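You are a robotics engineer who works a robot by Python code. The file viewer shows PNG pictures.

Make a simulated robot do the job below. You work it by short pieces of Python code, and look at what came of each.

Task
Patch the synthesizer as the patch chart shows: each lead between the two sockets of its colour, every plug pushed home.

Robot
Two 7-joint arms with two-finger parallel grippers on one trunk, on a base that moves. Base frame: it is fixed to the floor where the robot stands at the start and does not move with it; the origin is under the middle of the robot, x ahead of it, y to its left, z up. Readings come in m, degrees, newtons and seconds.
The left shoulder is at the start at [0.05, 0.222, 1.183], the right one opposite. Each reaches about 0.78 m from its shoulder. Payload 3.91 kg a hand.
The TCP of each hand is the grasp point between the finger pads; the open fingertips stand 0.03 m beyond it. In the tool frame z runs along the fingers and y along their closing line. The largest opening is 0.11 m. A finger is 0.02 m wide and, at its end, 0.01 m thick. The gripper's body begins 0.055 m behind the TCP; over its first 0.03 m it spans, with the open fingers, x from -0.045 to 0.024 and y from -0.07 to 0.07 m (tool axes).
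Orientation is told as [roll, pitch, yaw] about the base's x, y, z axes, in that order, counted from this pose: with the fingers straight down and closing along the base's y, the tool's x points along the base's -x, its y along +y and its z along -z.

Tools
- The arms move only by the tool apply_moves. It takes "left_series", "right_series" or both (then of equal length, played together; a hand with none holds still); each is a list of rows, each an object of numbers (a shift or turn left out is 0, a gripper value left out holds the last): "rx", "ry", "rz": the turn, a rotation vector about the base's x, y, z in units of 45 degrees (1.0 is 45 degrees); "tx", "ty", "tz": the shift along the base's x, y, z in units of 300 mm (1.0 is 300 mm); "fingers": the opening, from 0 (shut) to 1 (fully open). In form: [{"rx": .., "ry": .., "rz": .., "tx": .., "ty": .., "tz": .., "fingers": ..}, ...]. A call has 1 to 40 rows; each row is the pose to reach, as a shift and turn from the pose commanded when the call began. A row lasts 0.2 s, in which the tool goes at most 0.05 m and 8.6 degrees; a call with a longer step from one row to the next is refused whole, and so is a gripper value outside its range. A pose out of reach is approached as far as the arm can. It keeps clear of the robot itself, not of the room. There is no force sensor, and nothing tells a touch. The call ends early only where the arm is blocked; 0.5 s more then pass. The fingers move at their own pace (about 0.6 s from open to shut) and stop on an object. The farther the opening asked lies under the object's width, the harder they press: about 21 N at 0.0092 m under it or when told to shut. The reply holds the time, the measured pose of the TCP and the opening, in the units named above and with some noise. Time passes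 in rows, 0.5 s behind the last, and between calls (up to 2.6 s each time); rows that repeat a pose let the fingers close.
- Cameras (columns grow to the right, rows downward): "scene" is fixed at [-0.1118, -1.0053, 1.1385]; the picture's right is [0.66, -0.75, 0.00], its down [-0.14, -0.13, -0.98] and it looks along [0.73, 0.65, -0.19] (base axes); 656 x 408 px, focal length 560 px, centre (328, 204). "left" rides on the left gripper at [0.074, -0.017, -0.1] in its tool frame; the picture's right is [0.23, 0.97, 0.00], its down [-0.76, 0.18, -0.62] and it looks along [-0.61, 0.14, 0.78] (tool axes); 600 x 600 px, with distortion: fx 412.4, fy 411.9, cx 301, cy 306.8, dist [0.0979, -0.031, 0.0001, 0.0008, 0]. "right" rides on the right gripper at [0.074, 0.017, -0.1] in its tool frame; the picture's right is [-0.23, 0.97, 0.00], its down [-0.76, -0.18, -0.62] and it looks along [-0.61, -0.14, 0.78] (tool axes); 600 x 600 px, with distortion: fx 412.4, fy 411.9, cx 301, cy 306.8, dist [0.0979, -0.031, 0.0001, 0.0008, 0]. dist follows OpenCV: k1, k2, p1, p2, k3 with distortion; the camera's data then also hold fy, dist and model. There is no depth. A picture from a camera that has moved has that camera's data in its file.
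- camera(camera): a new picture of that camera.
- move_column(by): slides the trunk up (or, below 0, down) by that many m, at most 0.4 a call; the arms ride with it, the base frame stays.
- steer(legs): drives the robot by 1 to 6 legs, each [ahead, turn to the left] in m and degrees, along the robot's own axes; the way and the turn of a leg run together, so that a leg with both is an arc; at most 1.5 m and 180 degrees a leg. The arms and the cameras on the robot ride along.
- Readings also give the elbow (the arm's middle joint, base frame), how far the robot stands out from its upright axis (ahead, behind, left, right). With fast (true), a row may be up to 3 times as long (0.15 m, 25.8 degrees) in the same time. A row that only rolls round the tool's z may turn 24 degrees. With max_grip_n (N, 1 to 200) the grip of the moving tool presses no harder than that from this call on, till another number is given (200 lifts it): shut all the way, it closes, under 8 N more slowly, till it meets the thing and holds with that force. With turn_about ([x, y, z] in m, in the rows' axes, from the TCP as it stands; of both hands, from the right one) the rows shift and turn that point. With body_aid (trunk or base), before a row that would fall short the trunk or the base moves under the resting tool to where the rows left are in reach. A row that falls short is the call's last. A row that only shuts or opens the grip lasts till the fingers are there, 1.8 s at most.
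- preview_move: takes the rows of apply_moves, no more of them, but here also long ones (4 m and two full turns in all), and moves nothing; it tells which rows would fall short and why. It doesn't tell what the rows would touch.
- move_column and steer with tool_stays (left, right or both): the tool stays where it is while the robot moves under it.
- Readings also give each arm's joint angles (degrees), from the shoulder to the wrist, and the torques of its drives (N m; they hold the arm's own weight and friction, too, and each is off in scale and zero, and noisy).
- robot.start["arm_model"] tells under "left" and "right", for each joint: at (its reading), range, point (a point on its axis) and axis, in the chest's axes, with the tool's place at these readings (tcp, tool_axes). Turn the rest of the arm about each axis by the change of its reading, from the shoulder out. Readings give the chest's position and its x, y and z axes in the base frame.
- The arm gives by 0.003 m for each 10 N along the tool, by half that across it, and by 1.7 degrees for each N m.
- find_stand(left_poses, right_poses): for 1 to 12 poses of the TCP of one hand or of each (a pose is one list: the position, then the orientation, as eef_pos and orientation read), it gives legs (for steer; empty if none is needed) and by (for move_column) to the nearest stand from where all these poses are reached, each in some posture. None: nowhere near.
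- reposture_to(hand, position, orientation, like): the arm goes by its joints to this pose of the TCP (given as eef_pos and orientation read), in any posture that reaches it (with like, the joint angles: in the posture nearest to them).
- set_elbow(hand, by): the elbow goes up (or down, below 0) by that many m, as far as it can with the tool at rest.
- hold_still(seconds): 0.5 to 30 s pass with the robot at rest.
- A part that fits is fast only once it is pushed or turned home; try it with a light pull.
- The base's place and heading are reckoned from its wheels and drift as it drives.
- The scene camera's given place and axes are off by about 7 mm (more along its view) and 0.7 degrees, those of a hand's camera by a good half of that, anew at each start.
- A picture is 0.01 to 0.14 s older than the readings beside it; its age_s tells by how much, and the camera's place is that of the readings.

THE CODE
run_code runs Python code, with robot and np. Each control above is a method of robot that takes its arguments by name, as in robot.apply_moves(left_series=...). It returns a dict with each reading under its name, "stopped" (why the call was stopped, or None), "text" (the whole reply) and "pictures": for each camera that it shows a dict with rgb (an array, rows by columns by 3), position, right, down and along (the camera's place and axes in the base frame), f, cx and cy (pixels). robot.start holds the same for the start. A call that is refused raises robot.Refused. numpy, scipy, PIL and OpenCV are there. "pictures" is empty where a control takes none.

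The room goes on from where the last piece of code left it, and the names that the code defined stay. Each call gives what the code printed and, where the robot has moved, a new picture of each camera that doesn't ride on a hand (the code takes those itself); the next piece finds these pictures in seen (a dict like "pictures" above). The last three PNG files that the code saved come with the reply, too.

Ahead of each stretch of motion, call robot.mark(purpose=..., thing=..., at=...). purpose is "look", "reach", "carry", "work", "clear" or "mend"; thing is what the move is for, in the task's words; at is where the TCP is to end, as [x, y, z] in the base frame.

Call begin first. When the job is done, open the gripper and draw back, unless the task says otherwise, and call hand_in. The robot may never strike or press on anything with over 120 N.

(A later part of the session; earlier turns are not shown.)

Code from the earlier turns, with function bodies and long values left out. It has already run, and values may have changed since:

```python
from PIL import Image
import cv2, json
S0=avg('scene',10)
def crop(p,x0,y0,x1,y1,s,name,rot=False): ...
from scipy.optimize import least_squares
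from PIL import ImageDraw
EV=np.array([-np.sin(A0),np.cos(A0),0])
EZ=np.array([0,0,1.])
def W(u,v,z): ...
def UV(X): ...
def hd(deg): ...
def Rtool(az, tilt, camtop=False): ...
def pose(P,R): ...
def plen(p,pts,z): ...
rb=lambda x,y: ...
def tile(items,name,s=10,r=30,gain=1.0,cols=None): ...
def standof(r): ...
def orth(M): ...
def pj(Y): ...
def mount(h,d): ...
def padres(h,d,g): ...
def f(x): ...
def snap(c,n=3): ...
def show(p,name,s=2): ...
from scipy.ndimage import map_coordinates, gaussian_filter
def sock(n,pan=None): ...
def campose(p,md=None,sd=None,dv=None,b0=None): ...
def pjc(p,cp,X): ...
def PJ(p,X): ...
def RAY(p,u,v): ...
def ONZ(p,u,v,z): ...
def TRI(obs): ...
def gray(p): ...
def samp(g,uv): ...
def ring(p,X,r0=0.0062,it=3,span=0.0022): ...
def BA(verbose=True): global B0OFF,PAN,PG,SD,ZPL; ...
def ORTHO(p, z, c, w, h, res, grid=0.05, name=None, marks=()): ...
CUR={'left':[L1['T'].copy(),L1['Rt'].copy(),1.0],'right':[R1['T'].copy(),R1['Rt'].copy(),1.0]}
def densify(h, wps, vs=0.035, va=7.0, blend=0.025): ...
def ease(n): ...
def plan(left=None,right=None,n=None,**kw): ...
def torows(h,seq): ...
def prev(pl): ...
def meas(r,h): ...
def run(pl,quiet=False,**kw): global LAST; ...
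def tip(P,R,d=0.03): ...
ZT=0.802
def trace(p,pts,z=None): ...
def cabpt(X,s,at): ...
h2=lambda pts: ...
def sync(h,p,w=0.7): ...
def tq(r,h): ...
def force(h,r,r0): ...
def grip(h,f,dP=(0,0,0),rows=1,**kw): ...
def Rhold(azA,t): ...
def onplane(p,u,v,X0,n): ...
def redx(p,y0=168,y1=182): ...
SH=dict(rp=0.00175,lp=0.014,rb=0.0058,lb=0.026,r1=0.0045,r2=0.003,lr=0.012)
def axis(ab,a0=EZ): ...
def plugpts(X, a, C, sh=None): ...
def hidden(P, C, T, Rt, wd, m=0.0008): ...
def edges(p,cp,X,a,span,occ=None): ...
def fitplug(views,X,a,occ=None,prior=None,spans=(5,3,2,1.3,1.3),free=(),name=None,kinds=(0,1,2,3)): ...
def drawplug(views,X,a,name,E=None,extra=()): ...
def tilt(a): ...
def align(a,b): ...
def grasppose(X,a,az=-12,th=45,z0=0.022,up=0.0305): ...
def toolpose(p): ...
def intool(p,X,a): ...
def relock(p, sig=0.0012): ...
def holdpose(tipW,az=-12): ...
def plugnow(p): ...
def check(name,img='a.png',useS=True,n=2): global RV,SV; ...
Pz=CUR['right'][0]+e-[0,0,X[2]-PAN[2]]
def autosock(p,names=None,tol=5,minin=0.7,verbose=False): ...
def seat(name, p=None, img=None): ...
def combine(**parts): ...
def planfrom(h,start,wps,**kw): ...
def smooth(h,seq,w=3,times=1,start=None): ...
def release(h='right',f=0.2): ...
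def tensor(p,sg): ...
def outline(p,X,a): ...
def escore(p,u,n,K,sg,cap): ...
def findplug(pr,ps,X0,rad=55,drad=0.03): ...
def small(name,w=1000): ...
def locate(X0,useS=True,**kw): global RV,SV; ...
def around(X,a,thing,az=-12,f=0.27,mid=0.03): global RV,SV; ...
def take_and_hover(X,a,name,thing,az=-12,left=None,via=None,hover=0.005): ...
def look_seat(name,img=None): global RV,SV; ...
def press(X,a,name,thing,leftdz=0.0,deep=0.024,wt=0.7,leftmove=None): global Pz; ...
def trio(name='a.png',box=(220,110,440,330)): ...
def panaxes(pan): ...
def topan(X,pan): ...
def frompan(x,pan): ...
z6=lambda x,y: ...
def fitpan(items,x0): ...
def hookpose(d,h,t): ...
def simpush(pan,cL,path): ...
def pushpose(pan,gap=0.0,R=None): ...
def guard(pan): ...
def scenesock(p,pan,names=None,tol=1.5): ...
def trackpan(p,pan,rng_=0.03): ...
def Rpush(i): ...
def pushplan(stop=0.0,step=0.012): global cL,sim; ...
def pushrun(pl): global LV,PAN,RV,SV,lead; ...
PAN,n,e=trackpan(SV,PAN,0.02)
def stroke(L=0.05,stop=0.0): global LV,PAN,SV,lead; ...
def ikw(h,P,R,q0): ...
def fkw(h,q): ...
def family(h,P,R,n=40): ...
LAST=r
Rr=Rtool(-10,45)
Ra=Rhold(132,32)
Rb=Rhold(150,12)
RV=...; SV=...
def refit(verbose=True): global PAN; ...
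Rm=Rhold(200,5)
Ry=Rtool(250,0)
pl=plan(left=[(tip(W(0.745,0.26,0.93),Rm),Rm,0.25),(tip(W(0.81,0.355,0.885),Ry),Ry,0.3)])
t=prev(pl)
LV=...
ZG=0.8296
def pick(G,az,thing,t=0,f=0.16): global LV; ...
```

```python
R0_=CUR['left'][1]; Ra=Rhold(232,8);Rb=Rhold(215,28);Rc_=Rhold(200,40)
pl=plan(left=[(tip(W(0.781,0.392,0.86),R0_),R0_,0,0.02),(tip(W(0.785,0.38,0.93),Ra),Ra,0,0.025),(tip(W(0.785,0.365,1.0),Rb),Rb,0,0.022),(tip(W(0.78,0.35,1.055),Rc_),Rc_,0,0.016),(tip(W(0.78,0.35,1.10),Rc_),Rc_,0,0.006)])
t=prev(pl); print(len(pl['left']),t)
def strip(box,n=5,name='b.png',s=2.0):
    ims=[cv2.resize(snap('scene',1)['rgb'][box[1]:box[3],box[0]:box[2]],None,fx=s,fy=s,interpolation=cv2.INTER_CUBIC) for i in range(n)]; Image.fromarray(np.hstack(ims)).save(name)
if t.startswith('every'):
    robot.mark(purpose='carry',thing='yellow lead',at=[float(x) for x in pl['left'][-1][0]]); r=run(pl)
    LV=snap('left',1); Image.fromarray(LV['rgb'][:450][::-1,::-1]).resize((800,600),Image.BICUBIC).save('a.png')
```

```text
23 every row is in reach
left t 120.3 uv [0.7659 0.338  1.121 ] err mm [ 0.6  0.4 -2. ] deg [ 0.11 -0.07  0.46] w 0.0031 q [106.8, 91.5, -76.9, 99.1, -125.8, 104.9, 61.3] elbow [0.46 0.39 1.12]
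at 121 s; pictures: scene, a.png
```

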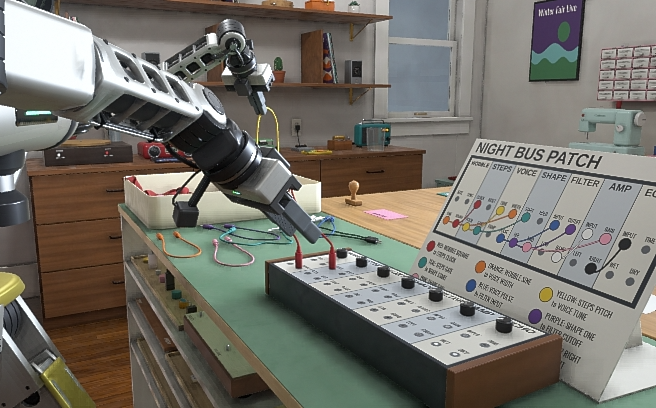

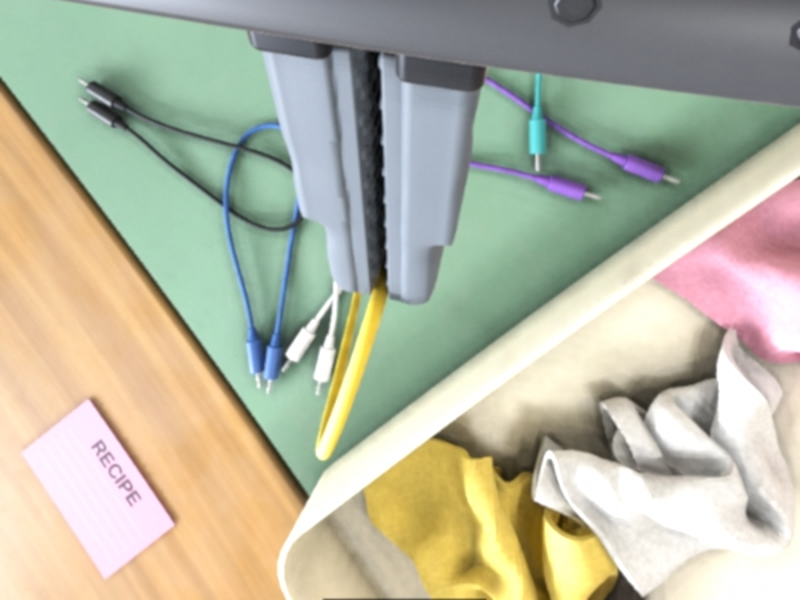

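```python
strip((225,95,345,260),3,'a.png',3.6)
RV=snap('right',1); print(PJ(RV,W(0.82,0.37,0.83)),PJ(SV,W(0.82,0.37,0.83)))
```

```text
[[960.1649  84.5739]] [[274.1659 214.3182]]
at 124 s; pictures: a.png
```

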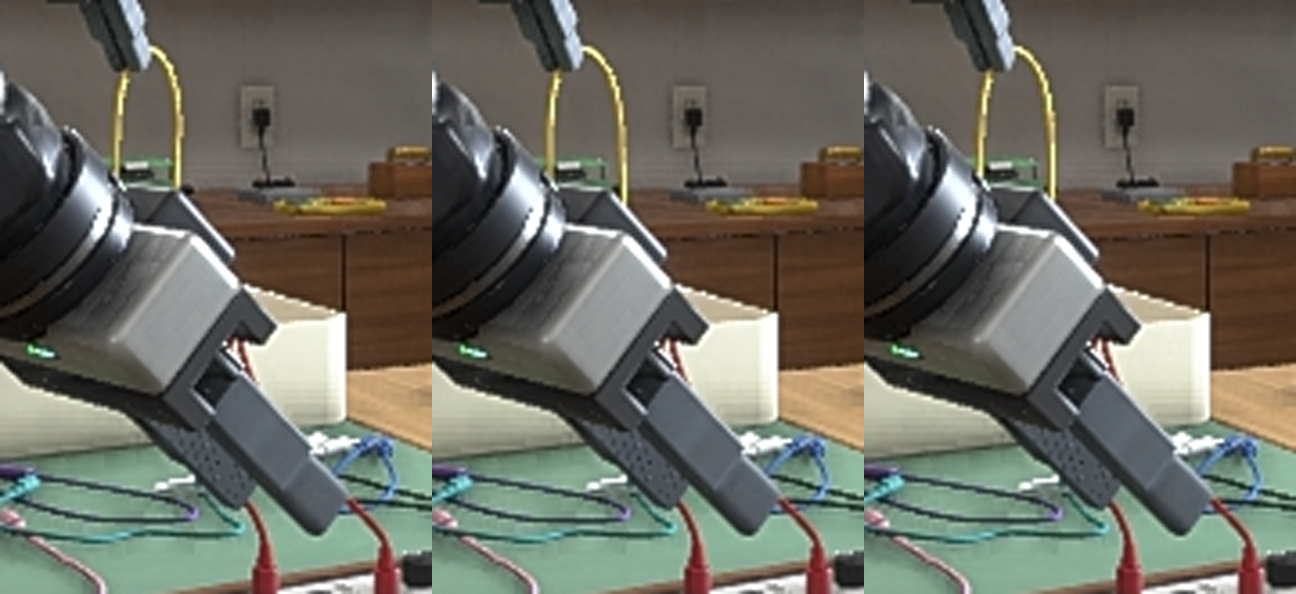

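```python
def hangpose(H,az,t=40,d=0.04):
    R=Rhold(az,t); return tip(np.array(H)-d*hd(az+180),R),R
def carry(wps,vs=0.045,**kw):
    fn,T=densify('left',[(*hangpose(W(*w[:3]),*w[3:]),0) for w in wps],vs=vs,va=8.0); n=int(np.ceil(T))
    return smooth('left',[fn((i+1)/n) for i in range(n)],5,2)[:-1]+[fn(1.0)]
def standoff(X,az=-10,back=0.055,up=0.035,f=0.36):
    R=Rtool(az,45); return (tip(np.array(X)+[0,0,0.03]-hd(az)*back+EZ*up,R),R,f)
sync('left',snap('left',1),0.8)
tg=UV(frompan(topan(sock('T4'),PAN)+[-0.017,0,0],PAN))
sl=carry([(0.80,0.34,1.22,185),(0.74,0.10,1.31,140),(0.67,-0.21,1.31,107),(tg[0],tg[1],1.25,107),(tg[0],tg[1],1.17,107)])
sr=plan(right=[standoff(W(*tg))])['right']
pl=combine(left=(sl,0),right=(sr,len(sl)-len(sr)-6)); t=prev(pl); print(len(sl),t)
def watch(X0,n=8):
    global RV,SV
    out=[]
    for i in range(n):
        q=snap('right',1)
        if i==0: autosock(q); relock(q); dv=q['dv']
        q['dv']=dv; s_=snap('scene',1); X,a,sc_=findplug(q,s_,X0); out.append(np.r_[UV(X)*1000,tilt(a),sc_])
    RV,SV=q,s_; print(np.array(out).round(1)); return np.array(out)
if t.startswith('every'):
    robot.mark(purpose='carry',thing='yellow lead',at=[float(x) for x in sl[-1][0]]); r=run(pl)
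    o=watch(W(tg[0],tg[1],0.895),5); LV=snap('left',1); trio(box=(230,60,450,320)); small('a.png',1300)
```

```text
27 every row is in reach
left t 132.8 uv [ 0.6189 -0.2173  1.1926] err mm [ 1.2 -0.7 -0.4] deg [ 0.04 -0.15  0.13] w 0.0029 q [121.8, 32.6, -86.7, 99.8, -88.4, 76.7, 46.7] elbow [0.57 0.16 1.25]
right t 132.8 uv [ 0.579  -0.2747  0.9474] err mm [0.7 2.5 0.7] deg [-0.21  0.04 -0.11] w 0.0396 q [100.2, 32.6, -108.6, 115.3, -129.2, 46.8, -115.4] elbow [ 0.26 -0.51  1.16]
[[ 691.5 -273.3  905.9   -0.     4.     0.8    1. ]
 [ 654.9 -262.8  909.1    4.     4.     0.8    0.9]
 [ 651.9 -264.2  909.6   -0.     4.     0.8    1.2]
 [ 651.2 -271.7  908.9   -4.     4.     0.8    1.3]
 [ 651.2 -271.7  908.9   -4.     4.     0.8    1.3]]
at 140 s; pictures: scene, a.png
```

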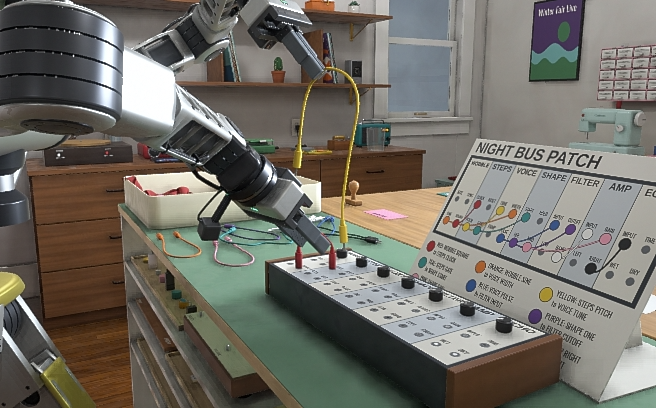

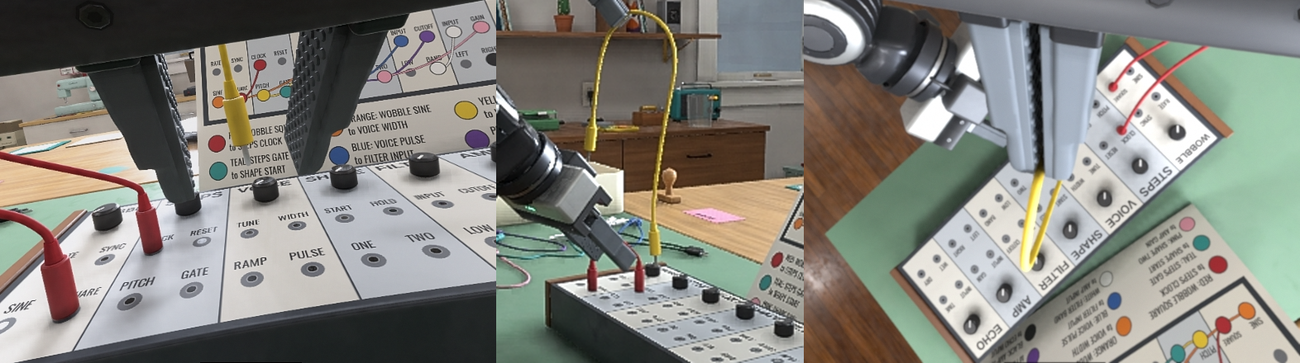

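```python
def setdown(ztip,thing,shift=(0,0),over=0.002):
    P0=CUR['left'][0]; dz=ztip-PAN[2]+over; sh=W(shift[0],shift[1],0)
    if np.linalg.norm(sh)>0.002:
        seq=smooth('left',plan(left=[(P0+sh-[0,0,dz-0.008],None,0,0.015)])['left'],5); 
    else: seq=plan(left=[(P0-[0,0,dz-0.008],None,0,0.015)])['left']
    R=CUR['left'][1]; seq+=[(P0+sh-[0,0,dz-k],R,0) for k in (0.004,0.002,0.0)]
    robot.mark(purpose='carry',thing=thing,at=[float(x) for x in seq[-1][0]]); return run({'left':seq},quiet=True)
r=setdown(0.909,'yellow lead')
X,a=locate(W(0.653,-0.266,PAN[2]))
```

```text
lock (13, [1.1, 0.4, 0.6, 0.8, 0.9, 1.1], 0.18) (0.95, 1.59) {'n': [74, 77], 'med': [0.19, 0.27], 'sig': [0.3, 0.08, 0.12], 'siga': [0.7, 0.2]}
tip [ 0.6531 -0.2576  0.8614] over panel 0.9 tilt [-6.8 -0.6] moves px [[-0.1, -0.4], [-0.1, -0.4], [-0.1, -0.4], [-0.1, -0.4], [-0.1, -0.4]]
at 143 s; pictures: scene, a.png
```

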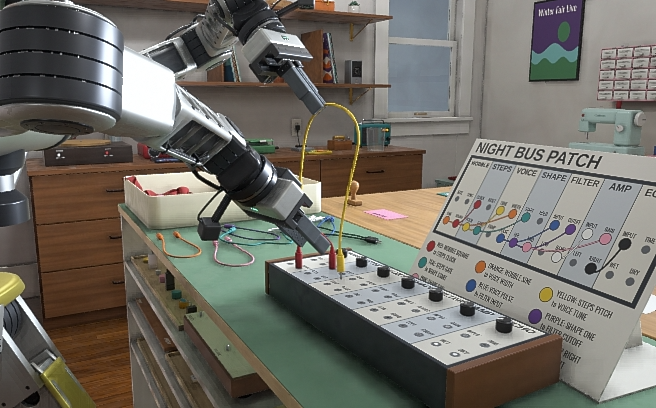

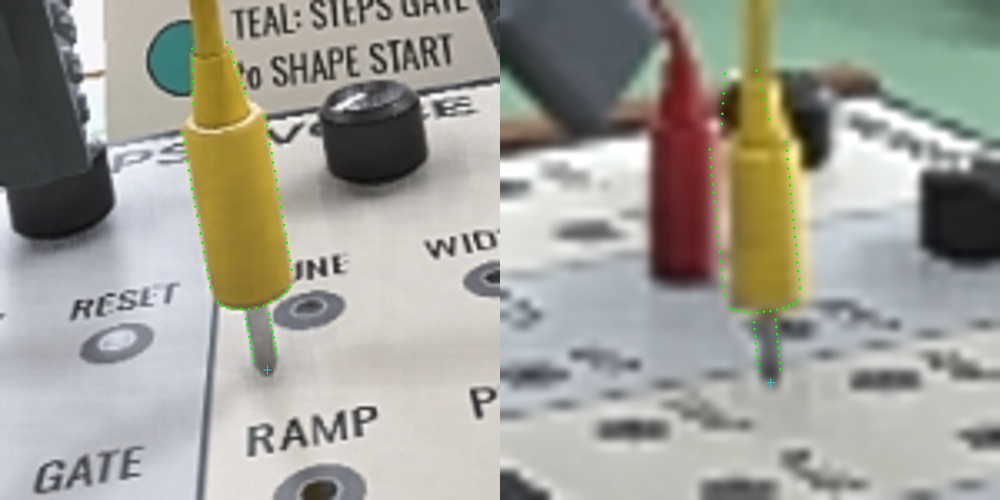

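```python
def cfeat(I):
    I=I+12.0; s=I.sum(-1,keepdims=True); return np.concatenate([I/s/0.07,np.log(s)/0.7],-1)
def rgbs(p,uv):
    if 'f3' not in p: p['f3']=p['rgb'].astype(float)
    return np.stack([samp(p['f3'][...,c],uv) for c in range(3)],-1)
def edges(p,cp,X,a,span,occ=None):
    P,Q,K=plugpts(X,a,cp[0]); u=pjc(p,cp,P); t=pjc(p,cp,Q)-u; t/=np.linalg.norm(t,axis=1)[:,None]; n=np.c_[t[:,1],-t[:,0]]
    ax=X+np.outer((P-X)@a+np.where(K==3,0.006,0),a); n*=np.sign(((u-pjc(p,cp,ax))*n).sum(1))[:,None]
    ss=np.arange(-span-3,span+1.51,0.25); uv=u[:,None]+n[:,None]*ss[None,:,None]
    I=sum(rgbs(p,uv+k*t[:,None]) for k in (-0.7,0,0.7))/3
    G=np.linalg.norm(gaussian_filter(I,(0,1.6,0),order=(0,1,0),mode='nearest'),axis=2)*4
    cl=X+np.outer(np.linspace(SH['lp']+0.002,SH['lp']+SH['lb']-0.002,12),a); vis=np.ones(12,bool) if occ is None else ~hidden(cl,cp[0],*occ); vis[0]=True
    c0=np.median(cfeat(rgbs(p,pjc(p,cp,cl[vis]))),0); sim_=np.exp(-0.5*((cfeat(I)-c0)**2).sum(-1)/2.0)
    ins=np.roll(sim_,6,1); outs=np.roll(sim_,-6,1); cw=np.where((K==0)[:,None],1,np.clip(0.25+ins-0.5*outs,0.05,1))
    Gw=G*cw*np.exp(-0.5*(ss/(1.2*span))**2)*(np.abs(ss)<=span); j=Gw.argmax(1); ii=np.arange(len(j))
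    for _ in range(3): j=np.clip(j+(G[ii,np.minimum(j+1,len(ss)-1)]>G[ii,j])*1-(G[ii,np.maximum(j-1,0)]>G[ii,j])*1,0,len(ss)-1)
    amp=G[ii,j]; w=np.clip(G-0.6*amp[:,None],0,None)*(np.abs(np.arange(len(ss))[None]-j[:,None])<=5); off=(w*ss).sum(1)/(w.sum(1)+1e-9)
    ok=(amp>9)&(np.abs(ss[j])<span-0.1)&(u[:,0]>2)&(u[:,1]>2)&(u[:,0]<p['rgb'].shape[1]-3)&(u[:,1]<p['rgb'].shape[0]-3)&(cw[ii,j]>0.2)
    if occ is not None: ok&=~hidden(P,cp[0],*occ)
    return u+n*off[:,None],n,ok,K,amp
def uniform(p,X,a):
    cp=campose(p); w=cp[0]-X; b=np.cross(a,w); b/=np.linalg.norm(b)
    pts=[X+t*a+k*0.0038*b for t in np.linspace(0.017,0.038,8) for k in (-1,0,1)]+[X+t*a for t in (0.043,0.047,0.051,0.055)]*2
    F=cfeat(rgbs(p,pjc(p,cp,np.array(pts)))); return np.exp(-0.5*((F-np.median(F,0))**2).sum(-1)).mean()
def locate(X0,stand=False,useS=True,**kw):
    global RV,SV
    R_a=snap('right',1); robot.camera(camera='scene'); RV=snap('right',1);SV=snap('scene',1); autosock(RV); rl=relock(RV)
    X,a,sc_=findplug(RV,SV if useS else None,X0,**kw); views=[RV,SV] if useS else [RV]
    pri=(lambda X,a:(X[2]-PAN[2])/0.0003) if stand else None
    if stand: o,d=RAY(RV,*PJ(RV,X)[0]); X=o+d*(PAN[2]-o[2])/d[2]
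    cands=[]
    for tu in (-10,-4,2,8):
        X1,a1,info=fitplug(views,X,axis([np.tan(np.radians(tu)),a@EV/a[2]]),spans=(4,3,2,1.3),prior=pri)
        cands.append((sum(escore(p,*outline(p,X1,a1),0.8,25)+uniform(p,X1,a1) for p in views),X1,a1,info))
    print([(round(float(c[0]),2),float(tilt(c[2])[0])) for c in cands]); _,X,a,info=max(cands,key=lambda c:c[0])
    drawplug([RV,SV],X,a,'a.png'); small('a.png',900)
    X3,a3,_=fitplug([RV],X,a,spans=(2,1.3)); mv=[]
    for i in range(3):
        q=R_a if i==0 else snap('right',1); q['dv']=RV['dv']; X2,a2,_=fitplug([q],X,a,spans=(6,3,2,1.3)); mv.append((PJ(RV,X2+0.02*a2)[0]-PJ(RV,X3+0.02*a3)[0]).round(1).tolist())
    print('lock',rl,sc_,info); print('tip',UV(X),'over panel',round((X[2]-PAN[2])*1000,1),'tilt',tilt(a),'moves px',mv)
    return X,a
X,a=locate(X,stand=True)
```

```text
[(3.35, -2.4), (3.35, -2.4), (2.77, -0.9), (2.78, 10.8)]
lock (13, [1.1, 0.4, 0.6, 0.8, 0.9, 1.1], 0.18) (0.97, 1.52) {'n': [76, 76], 'med': [0.14, 0.28], 'sig': [0.26, 0.07, 0.11], 'siga': [0.6, 0.2]}
tip [ 0.653  -0.2576  0.8604] over panel -0.1 tilt [-2.4 -0. ] moves px [[-0.0, 0.0], [-0.0, -0.0], [-0.0, -0.0]]
at 143 s; pictures: a.png
```

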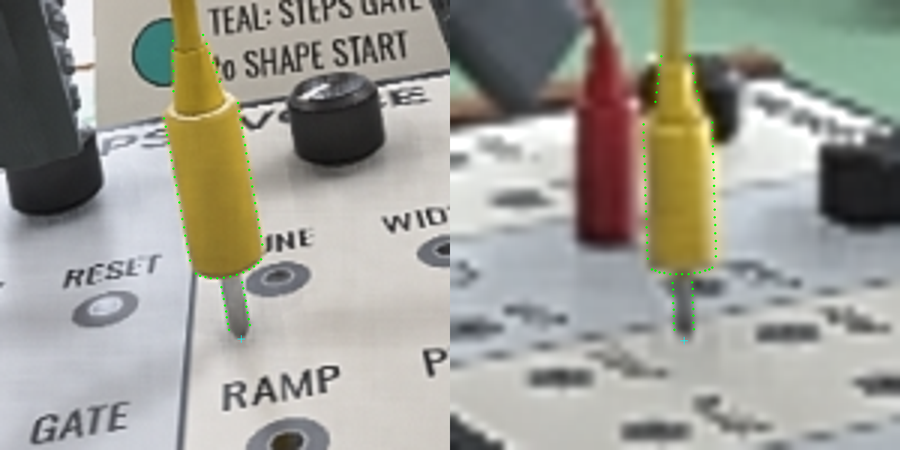

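```python
def sane(it): return abs(it['y'])<3.2 and 29<it['up']<34.5 and 17.5<it['z0']<24.5 and 40<it['theta']<50
def grab(X,a,name,thing,az=-10,f=0.25,left=None,stand=True,mid=0.03):
    X1,a1,X2,a2=around(X,a,thing,az,f,mid); it=intool(RV,X2,a2)
    if not sane(it) or np.linalg.norm(X1-X2)>0.002: print('NOT SANE'); return X2,a2
    tg=sock(name); via=[X2+[0,0,0.008],tg+[0,0,0.009]] if stand else [tg+[0,0,min(0.014,max(0.008,X2[2]-tg[2]))]]
    if callable(left): left=left(tg+[0,0,0.005]-X2)
    return take_and_hover(X2,a2,name,thing,az,left=left,via=via)
X,a=grab(X,a,'T4','yellow lead plug')
```

```text
right t 144.1 uv [ 0.6345 -0.2608  0.9058] err mm [-1.7 -0.6 -0.2] deg [ 0.33 -0.01  0.23] w 0.0279 q [92.5, 23.5, -108.6, 101.0, -135.6, 41.5, -114.9] elbow [ 0.3  -0.48  1.12]
lock (11, [-0.1, -0.4, -0.1, -1.2, 0.1, 0.1], 0.31) {'n': [75, 38], 'med': [0.1, 0.23], 'sig': [0.28, 0.05, 0.14], 'siga': [1.1, 0.1]} moved [0.2 0.  0. ] {'tip': [21.4, 0.0, 44.5], 'theta': 44.4, 'side': 0.2, 'up': 30.6, 'z0': 22.6, 'y': 0.12}
joint {'n': [75, 75, 76], 'med': [0.12, 0.13, 0.29], 'sig': [0.24, 0.04, 0.08], 'siga': [0.6, 0.1]} {'tip': [21.5, 0.0, 44.3], 'theta': 44.7, 'side': 0.2, 'up': 30.6, 'z0': 22.6, 'y': 0.14}
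right t 145.6 uv [ 0.6542 -0.2668  0.9109] err mm [-0.5 -0.5 -1.2] deg [-0.12 -0.28 -0.27] w 0.0107 q [94.8, 20.6, -109.4, 94.9, -126.5, 39.8, -121.0] elbow [ 0.31 -0.47  1.14]
lock (9, [0.8, 0.6, 1.1, -0.6, -1.2, 0.5], 0.2) {'n': [52, 37], 'med': [0.15, 0.2], 'sig': [0.29, 0.05, 0.16], 'siga': [1.1, 0.2]}
tip-socket mm [-0.56  0.02  5.39] pred [ 0.31 -0.2   5.05] tilt [-1.  -0.3] {'tip': [21.8, 0.4, 43.5], 'theta': 44.0, 'side': -0.1, 'up': 31.4, 'z0': 20.9, 'y': 0.29}
at 146 s; pictures: scene, a.png
```

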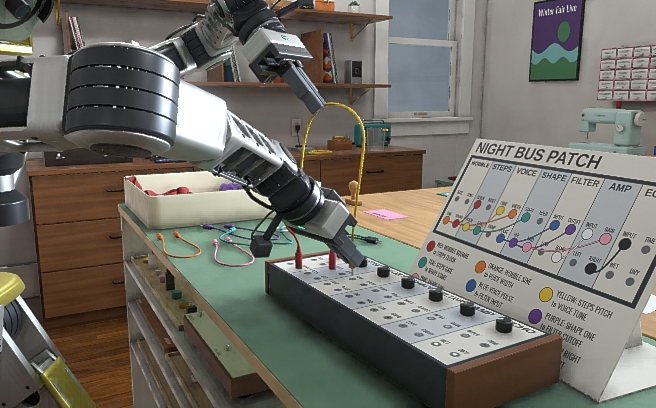

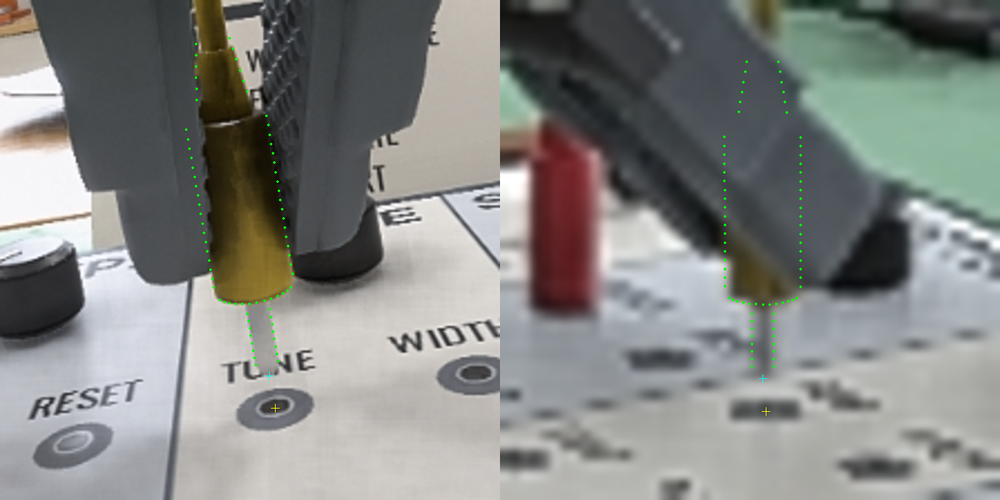

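```python
def blend(X,a,w=0.55):
    X0,a0=plugnow(RV); Xb=X.copy(); o,d=RAY(RV,*PJ(RV,X)[0]); Xb=X+d*((X0-X)@d)*(1-w); ab=a*w+a0*(1-w); return Xb,ab/np.linalg.norm(ab)
X,a=blend(X,a); print((UV(X-sock('T4'))*1000).round(2))
st=press(X,a,'T4','yellow lead plug',leftdz=0.008)
```

```text
[-0.19  0.04  5.21]
pressed: force [ 2.   1.  12.4] seat (np.float64(-0.06), 13, 0.08) 9 stopped None
pulled: force [ 5.3  1.9 -4.4] seat (np.float64(-0.06), 13, 0.08) 9
at 149 s; pictures: scene, a.png
```

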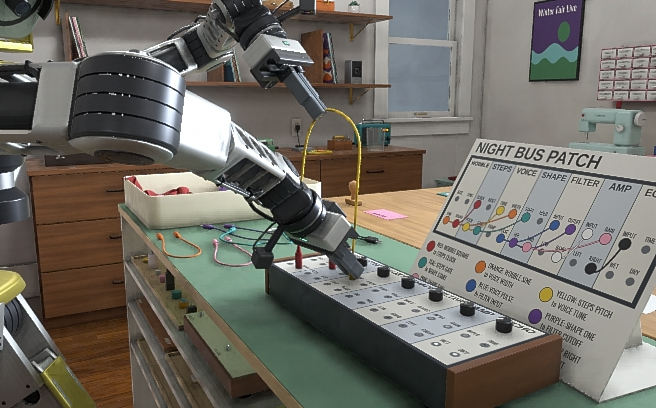

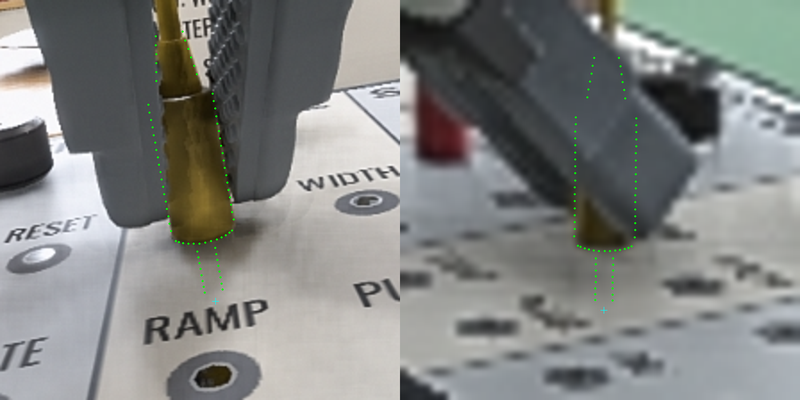

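```python
def present(name,s,thing,azL=90,tl=48,shift=(0,-0.008),h=0.03,azR=-10,f=0.2,pre=None,delay=5,clear=0.085):
    tgt=sock(name)+W(shift[0],shift[1],h); Rl=Rhold(azL,tl); off=0.037*hd(azL)-EZ*(0.040+s)
    rel=release(f=f); P,R,_=rel[-1]; b1=P-0.035*R[:,2]; b2=b1-hd(azR)*(clear-0.025)
    back=planfrom('right',rel[-1],[(b1,None,f,0.02),(b2,None,0.3,0.03),standoff(tgt,azR,0.06,0.025)+(0.03,)])
    sync('left',snap('left',1),0.7)
    sl=smooth('left',plan(left=(pre or [])+[(tip(tgt-off,Rl),Rl,0,0.03)])['left'],3)
    pl=combine(right=(rel+back,0),left=(sl,delay)); t=prev(pl)
    if not t.startswith('every'): print(t); return None
    robot.mark(purpose='carry',thing=thing,at=[float(x) for x in pl['left'][-1][0]]); run(pl); return tgt
tgt=present('B2',0.105,'yellow lead, other plug')
RV=snap('right',1);SV=snap('scene',1);LV=snap('left',1); trio('b.png',box=(230,90,450,320)); small('b.png',1300)
```

```text
right t 152.9 uv [ 0.5428 -0.2284  0.9659] err mm [ 0.1 -2.4 -0.8] deg [0.16 0.48 0.27] w 0.0396 q [100.8, 29.5, -104.9, 124.5, -131.3, 56.7, -106.3] elbow [ 0.28 -0.5   1.16]
left t 152.9 uv [ 0.6278 -0.2262  1.0555] err mm [ 0.2 -0.5 -0.1] deg [-0.1   0.27  0.4 ] w 0.0029 q [103.4, 43.2, -93.6, 113.3, -105.9, 50.2, 38.2] elbow [0.6  0.19 1.17]
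at 153 s; pictures: scene, b.png
```

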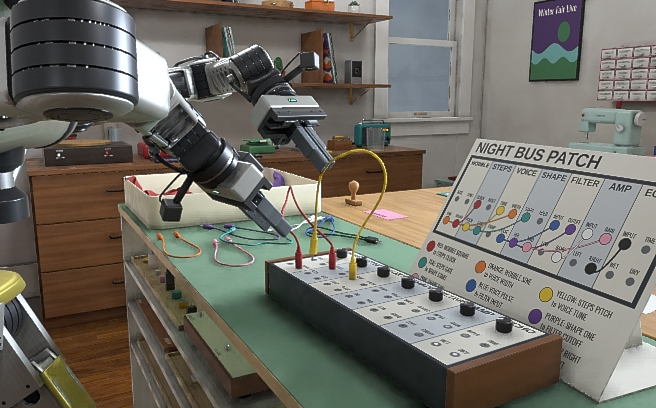

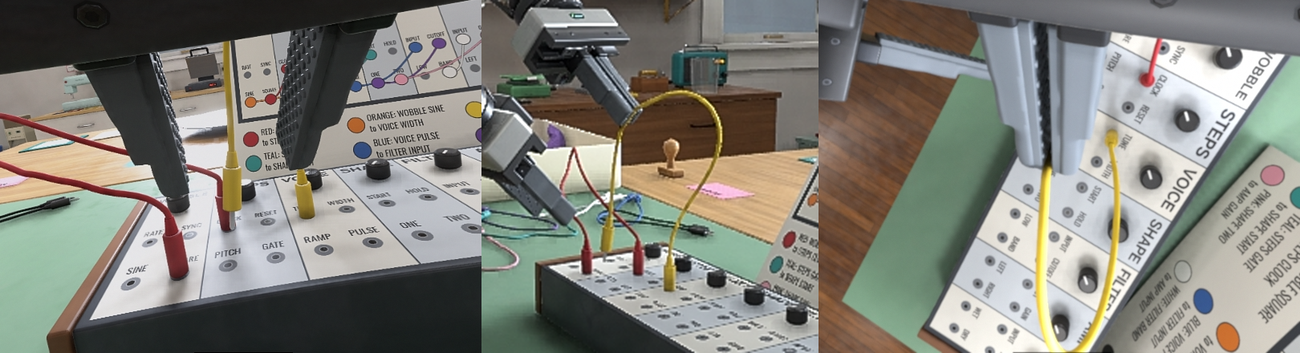

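```python
X,a=locate(tgt)
```

```text
[(2.49, -6.6), (3.49, 2.5), (3.49, 2.5), (3.49, 2.5)]
lock (13, [0.3, -0.9, 0.5, 0.4, -0.1, -0.2], 0.21) (0.93, 1.68) {'n': [76, 62], 'med': [0.2, 0.19], 'sig': [0.29, 0.08, 0.1], 'siga': [0.6, 0.2]}
tip [ 0.626  -0.2119  0.882 ] over panel 21.5 tilt [ 2.5 -8.4] moves px [[0.0, -0.0], [0.0, -0.0], [0.0, -0.0]]
at 154 s; pictures: a.png
```

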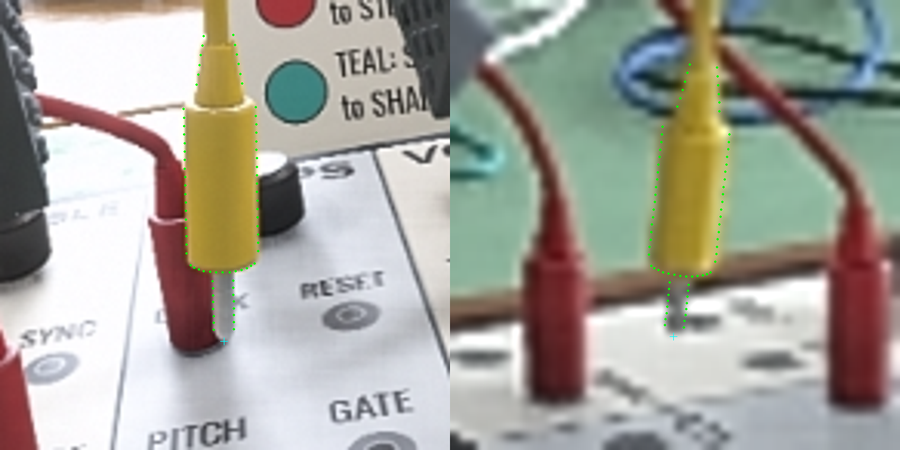

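```python
def follow(du=0.015,dv=0.015,dz=-0.008): return lambda d:[(CUR['left'][0]+d+W(du,dv,dz),None,0,0.012)]
X,a=grab(X,a,'B2','yellow lead, other plug',az=-13,f=0.23,left=follow(),stand=False)
```

```text
right t 155.6 uv [ 0.6115 -0.2195  0.929 ] err mm [-1.4  0.9  0.9] deg [-0.15 -0.39 -0.19] w 0.0254 q [94.0, 22.0, -105.1, 106.1, -129.2, 46.0, -107.6] elbow [ 0.31 -0.48  1.14]
lock (10, [-0.1, 0.1, 1.3, 1.0, -0.7, -0.1], 0.23) {'n': [75, 35], 'med': [0.16, 0.32], 'sig': [0.36, 0.06, 0.13], 'siga': [1.1, 0.1]} moved [-0.9  0.6  0. ] {'tip': [23.5, -0.1, 43.3], 'theta': 46.0, 'side': -0.5, 'up': 32.7, 'z0': 20.6, 'y': -0.38}
joint {'n': [71, 57, 62], 'med': [0.28, 0.5, 0.18], 'sig': [0.26, 0.06, 0.08], 'siga': [0.6, 0.1]} {'tip': [22.9, -0.2, 44.4], 'theta': 45.1, 'side': -0.6, 'up': 32.3, 'z0': 21.6, 'y': -0.54}
right t 157.5 uv [ 0.6089 -0.2051  0.9112] err mm [ 1.4  0.7 -1.8] deg [ 0.34 -0.08  0.05] w 0.0106 q [92.9, 17.2, -107.3, 107.3, -138.0, 53.5, -103.4] elbow [ 0.32 -0.46  1.13]
left t 157.5 uv [ 0.6403 -0.2004  1.0311] err mm [ 1.3  3.1 -0.2] deg [-0.    0.27  0.2 ] w 0.0029 q [101.7, 48.1, -96.1, 115.5, -107.3, 46.8, 35.8] elbow [0.6  0.22 1.16]
lock (9, [1.1, -0.7, 0.6, 0.9, 0.0, 0.5], 0.2) {'n': [53, 37], 'med': [0.16, 0.24], 'sig': [0.26, 0.06, 0.15], 'siga': [1.1, 0.2]}
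tip-socket mm [-0.61  0.41  3.97] pred [0.53 0.13 3.62] tilt [ 0.5 -0.6] {'tip': [23.4, 0.4, 43.4], 'theta': 45.5, 'side': -0.3, 'up': 32.8, 'z0': 20.4, 'y': 0.24}
at 158 s; pictures: scene, a.png
```

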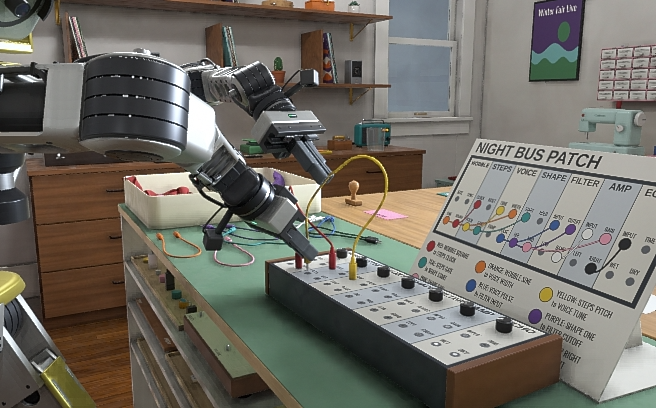

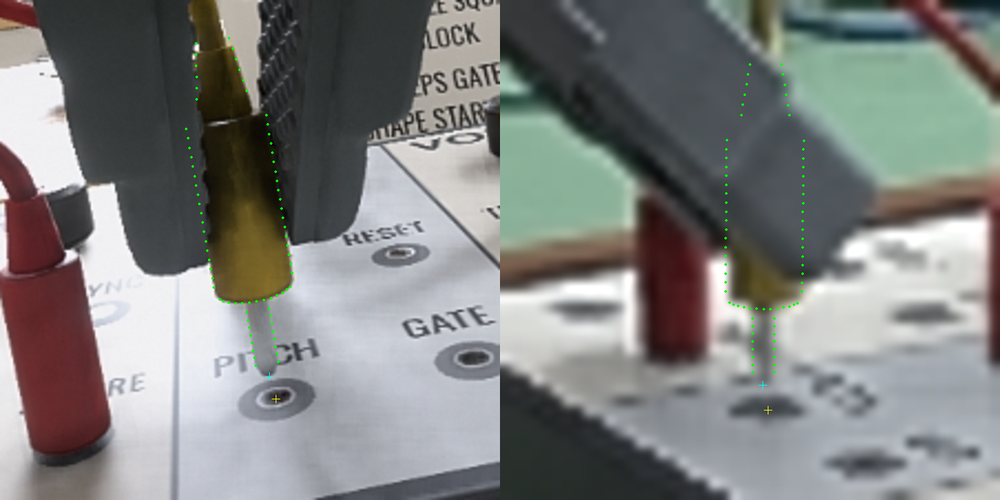

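```python
print('red B1',seat('B1')); q=PJ(RV,sock('B1'))[0]; tile([(RV,q[0],q[1]+10)],'b.png',s=7,r=38)
X,a=blend(X,a,0.75)
st=press(X,a,'B2','yellow lead, other plug',leftdz=0.018,leftmove=W(0.01,0.01,0))
```

```text
red B1 (np.float64(-0.06), 13, 0.06)
pressed: force [-2.2  0.9 15.4] seat (np.float64(-0.12), 13, 0.19) 7 stopped None
pulled: force [ 4.1  3.  -9.4] seat (np.float64(-0.06), 12, 0.15) 7
at 161 s; pictures: scene, b.png, a.png
```

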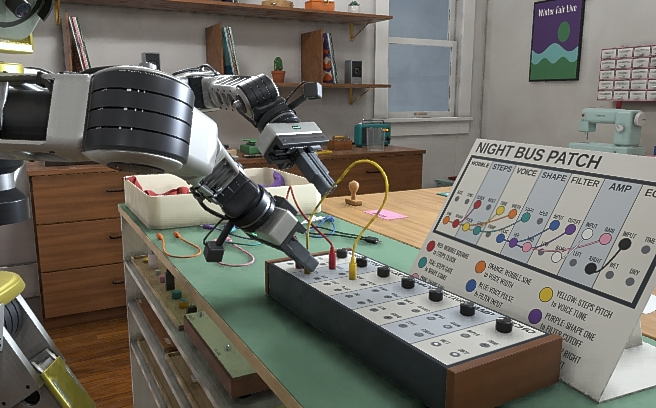

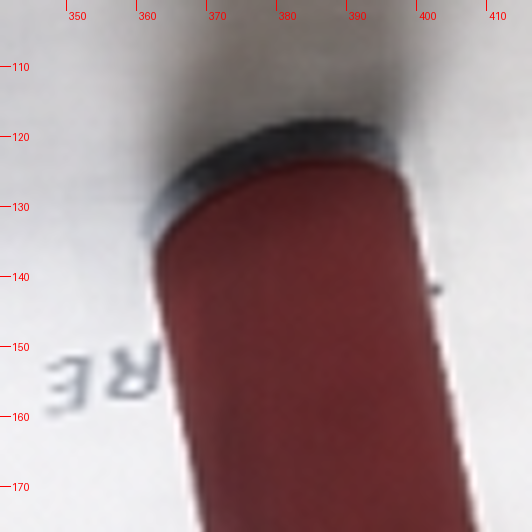

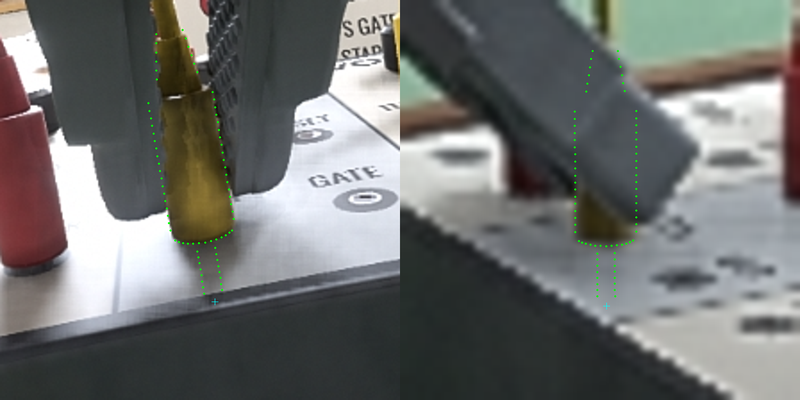

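```python
def seat(name,p=None,img=None):
    # gap under the barrel: where the plug's own colour ends, in mm over the panel
    p=p or RV; cp=campose(p); s=sock(name); w=(cp[0]-s)*[1,1,0]; w/=np.linalg.norm(w); b=np.cross(EZ,w); hs=np.arange(-0.003,0.0081,0.0001); prof=[]
    for ph in np.radians([-24,-12,0,12,24]):
        e=np.cos(ph)*w+np.sin(ph)*b; prof.append(rgbs(p,pjc(p,cp,s+SH['rb']*e+np.outer(hs,EZ))))
    I=np.mean(prof,0); F=cfeat(I); F[:,3]*=1.5; d=np.linalg.norm(gaussian_filter(F,(2,0),order=(1,0),mode='nearest'),axis=1)
    pk=[i for i in range(1,len(d)-1) if d[i]>=d[i-1] and d[i]>d[i+1] and d[i]>0.3*d.max()]
    if img: drawplug([p,SV],s-EZ*SH['lp'],EZ,img)
    return (round(float(hs[max(pk)]*1000),2),[round(float(hs[i]*1000),1) for i in pk]) if pk else None
def feet(names,name='b.png',p=None):
    p=p or RV; ims=[]
    for n in names:
        q=PJ(p,sock(n)+[0,0,0.004])[0]; r_=int(0.013*412/np.linalg.norm(sock(n)-campose(p)[0])); x,y=int(q[0]),int(q[1])
        im=Image.fromarray(p['rgb']).crop((x-r_,y-r_,x+r_,y+r_)).resize((260,260),Image.BICUBIC).rotate(180); ImageDraw.Draw(im).text((3,3),n+' '+str(seat(n,p)),fill=(255,0,255)); ims.append(np.array(im))
    Image.fromarray(np.hstack(ims)).save(name)
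print('B1',seat('B1'),'B2',seat('B2'))
def letgo(lean,azL,tl,thing,rightto,f=0.16,out=0.075):
    rel=release(f=f); P,R,_=rel[-1]
    back=planfrom('right',rel[-1],[(P-0.04*R[:,2],None,f,0.02)]+rightto)
    sync('left',snap('left',1),0.7); Rl=Rhold(azL,tl); Pl=tip(lean,Rl)
    s1=plan(left=[(Pl,Rl,0,0.02)])['left']; op=[(Pl,Rl,0.3)]*2; s2=planfrom('left',op[-1],[(Pl-out*Rl[:,2],Rl,0.3,0.022)])
    pl=combine(right=(rel+back,0),left=(s1+op+s2,3)); t=prev(pl)
    if not t.startswith('every'): print(t); return
    robot.mark(purpose='clear',thing=thing,at=[float(x) for x in pl['left'][-1][0]]); r=run(pl); print(r['left_joint torques'])
def views(name='a.png',box=(210,70,470,320)):
    global RV,SV,LV
    RV=snap('right',1);SV=snap('scene',1);LV=snap('left',1); autosock(RV); relock(RV); trio(name,box=box); small(name,1400)
letgo(W(0.675,-0.188,0.965),112,38,'yellow lead',[standoff(sock('B1')-[0,0,0.014],-20,0.05,0.045,0.17)+(0.02,)])
views(); feet(['B1','T2','B2','T4'])
```

```text
B1 (1.7, [-0.0, 1.7]) B2 (0.1, [0.1])
right t 165.6 uv [ 0.5493 -0.1756  0.9403] err mm [-1.3 -2.1 -2.4] deg [0.3  0.21 0.01] w 0.0178 q [94.8, 14.3, -103.4, 120.3, -138.5, 72.1, -89.3] elbow [ 0.33 -0.44  1.14]
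left t 165.6 uv [ 0.6295 -0.1401  1.0473] err mm [-2.3 -0.1 -0.4] deg [-0.34 -0.22 -0.04] w 0.0331 q [108.8, 50.7, -95.1, 123.8, -107.0, 69.0, 58.5] elbow [0.59 0.24 1.19]
[9.08, -2.2, 5.27, -1.25, -0.52, -0.28, 0.03]
at 166 s; pictures: scene, a.png, b.png
```

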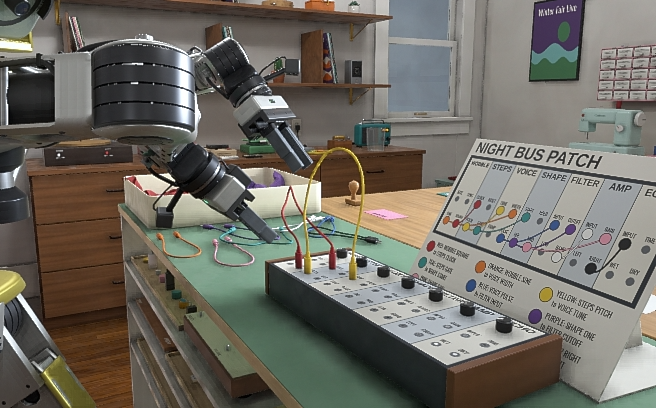

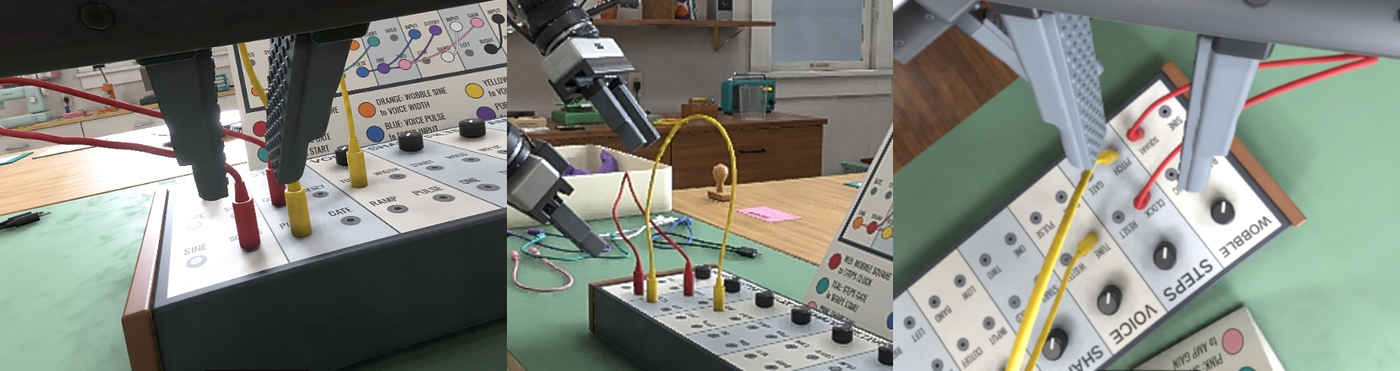

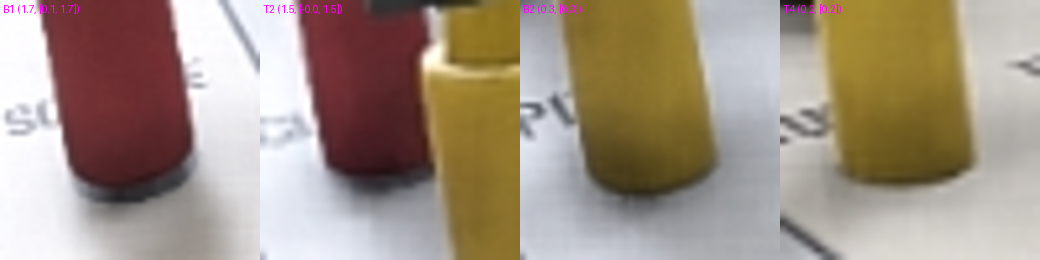

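```python
def curve3d(pa,ptsa,pb,ptsb):
    B=np.array(ptsb,float); s=np.r_[0,np.cumsum(np.linalg.norm(np.diff(B,axis=0),axis=1))]; t=np.linspace(0,s[-1],150); B=np.c_[np.interp(t,s,B[:,0]),np.interp(t,s,B[:,1])]; out=[]
    for q in ptsa:
        c=[TRI([(pa,*q),(pb,*b)]) for b in B]; j=int(np.argmin([x[1].sum() for x in c])); out.append(np.r_[UV(c[j][0]),c[j][1].sum()])
    return np.array(out)
crop(SV,280,130,400,290,5,'a.png'); Image.fromarray(LV['rgb'][:450]).resize((800,600)).save('b.png')
T,R=toolpose(LV); print('fingertips',[UV(T+R@[0,y,0.03]) for y in (-0.0165,0.0165)])
```

```text
fingertips [array([ 0.6537, -0.142 ,  1.0234]), array([ 0.6292, -0.1641,  1.0234])]
at 166 s; pictures: a.png, b.png
```

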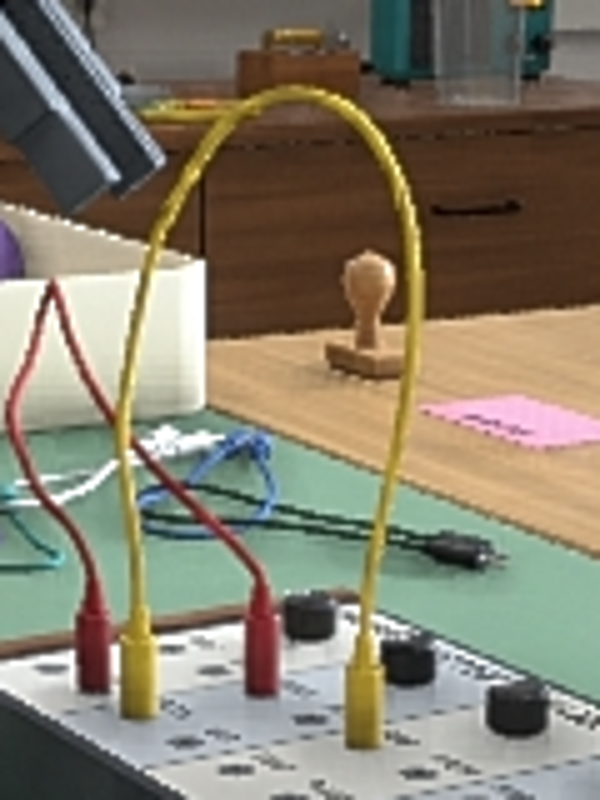

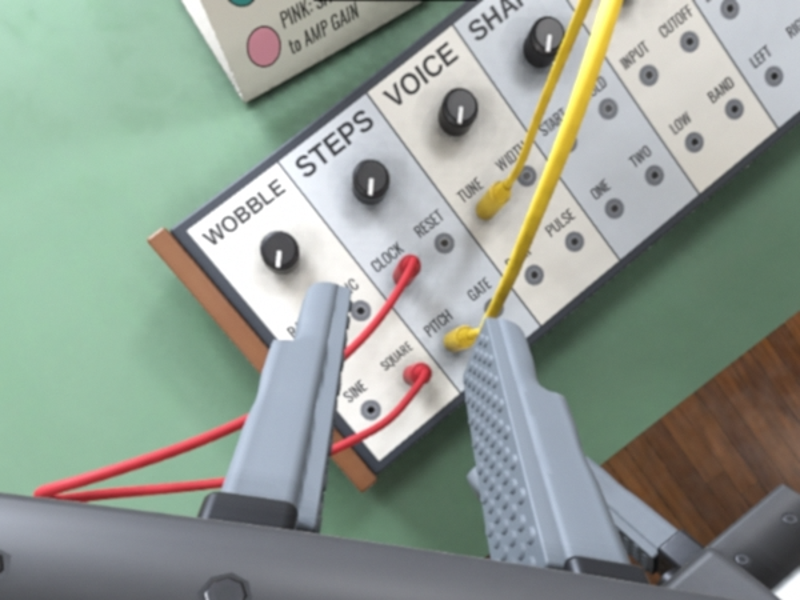

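```python
def regrip(name,gap,az,th=45,f=0.16,mid=0.03,pre=None,thing='red lead plug'):
    global RV,SV
    sync('right',RV,1.0); X=sock(name)+EZ*(gap-0.014); Pg,Rg=grasppose(X,EZ,az,th,z0=0.0215,up=0.0315)
    pl=plan(right=(pre or [])+[(Pg-mid*Rg[:,2],Rg,f,0.025),(Pg,Rg,f,0.012)]); t=prev(pl)
    if not t.startswith('every'): print(t); return
    robot.mark(purpose='mend',thing=thing,at=[float(x) for x in Pg]); r0=LAST; r=run(pl); print('force',force('right',r,r0).round(1))
    RV=snap('right',1);SV=snap('scene',1); autosock(RV); print(relock(RV),intool(RV,X,EZ)); drawplug([RV,SV],X,EZ,'a.png'); small('a.png',900); return X
def repress(X,name,thing='red lead plug'):
    global Pz
    sync('right',RV,1.0); T,R=toolpose(RV); P0=T+intool(RV,X,EZ)['y']/1000*R[:,1]; r0=LAST; Pz=P0+EZ*(sock(name)[2]-X[2])
    robot.mark(purpose='mend',thing=thing,at=[float(x) for x in Pz-[0,0,0.014]])
    r=run({'right':[(P0,R,0)]*3+[(Pz-[0,0,z],R,0) for z in (0.016,0.020,0.024)]},quiet=True); st,n=look_seat(name); print('pressed',force('right',r,r0).round(1),st,n,r['right_width'])
    if st and st[0]<0.6:
        r=run(plan(right=[(Pz-[0,0,0.012],None,0,0.005)]),quiet=True); st,n=look_seat(name); print('pulled',force('right',r,r0).round(1),st,n)
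    feet([name])
X=regrip('B1',0.0017,-20)
```

```text
right t 167.2 uv [ 0.6075 -0.1739  0.8937] err mm [ 0.9 -0.4 -1.2] deg [-0.13 -0.16 -0.07] w 0.0178 q [89.2, 9.0, -106.9, 104.6, -142.7, 63.5, -93.2] elbow [ 0.35 -0.42  1.11]
force [ 1.6 -0.5 -1.9]
(4, [1.6, 0.1, -1.0, 0.3, 0.0, 1.7], 0.18) {'tip': [23.5, 0.3, 43.2], 'theta': 45.1, 'side': -0.1, 'up': 33.1, 'z0': 19.8, 'y': 0.23}
at 167 s; pictures: scene, a.png
```

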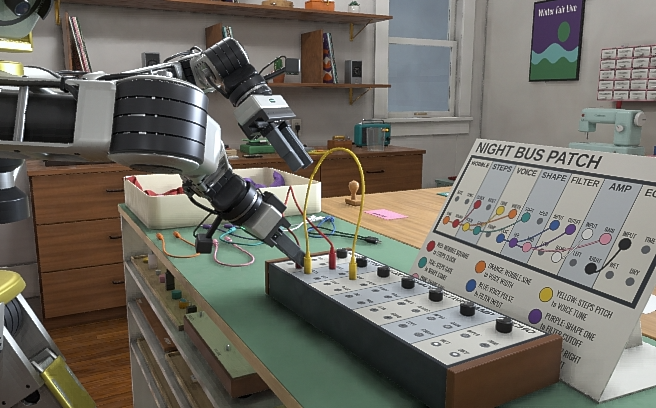

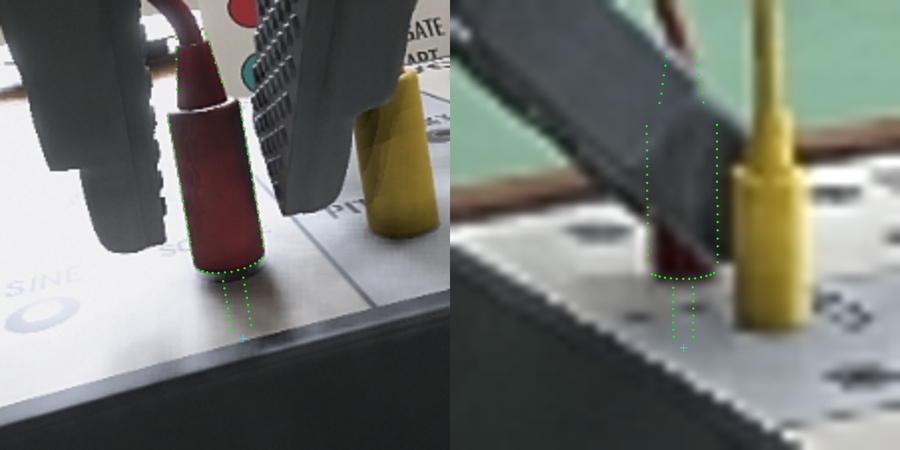

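```python
repress(X,'B1')
```

```text
pressed [-3.5 -2.6 16.3] (0.1, [0.1]) 4 0.0104
pulled [ 0.4 -2.2 -5.1] (0.1, [0.1]) 4
at 170 s; pictures: scene, b.png
```

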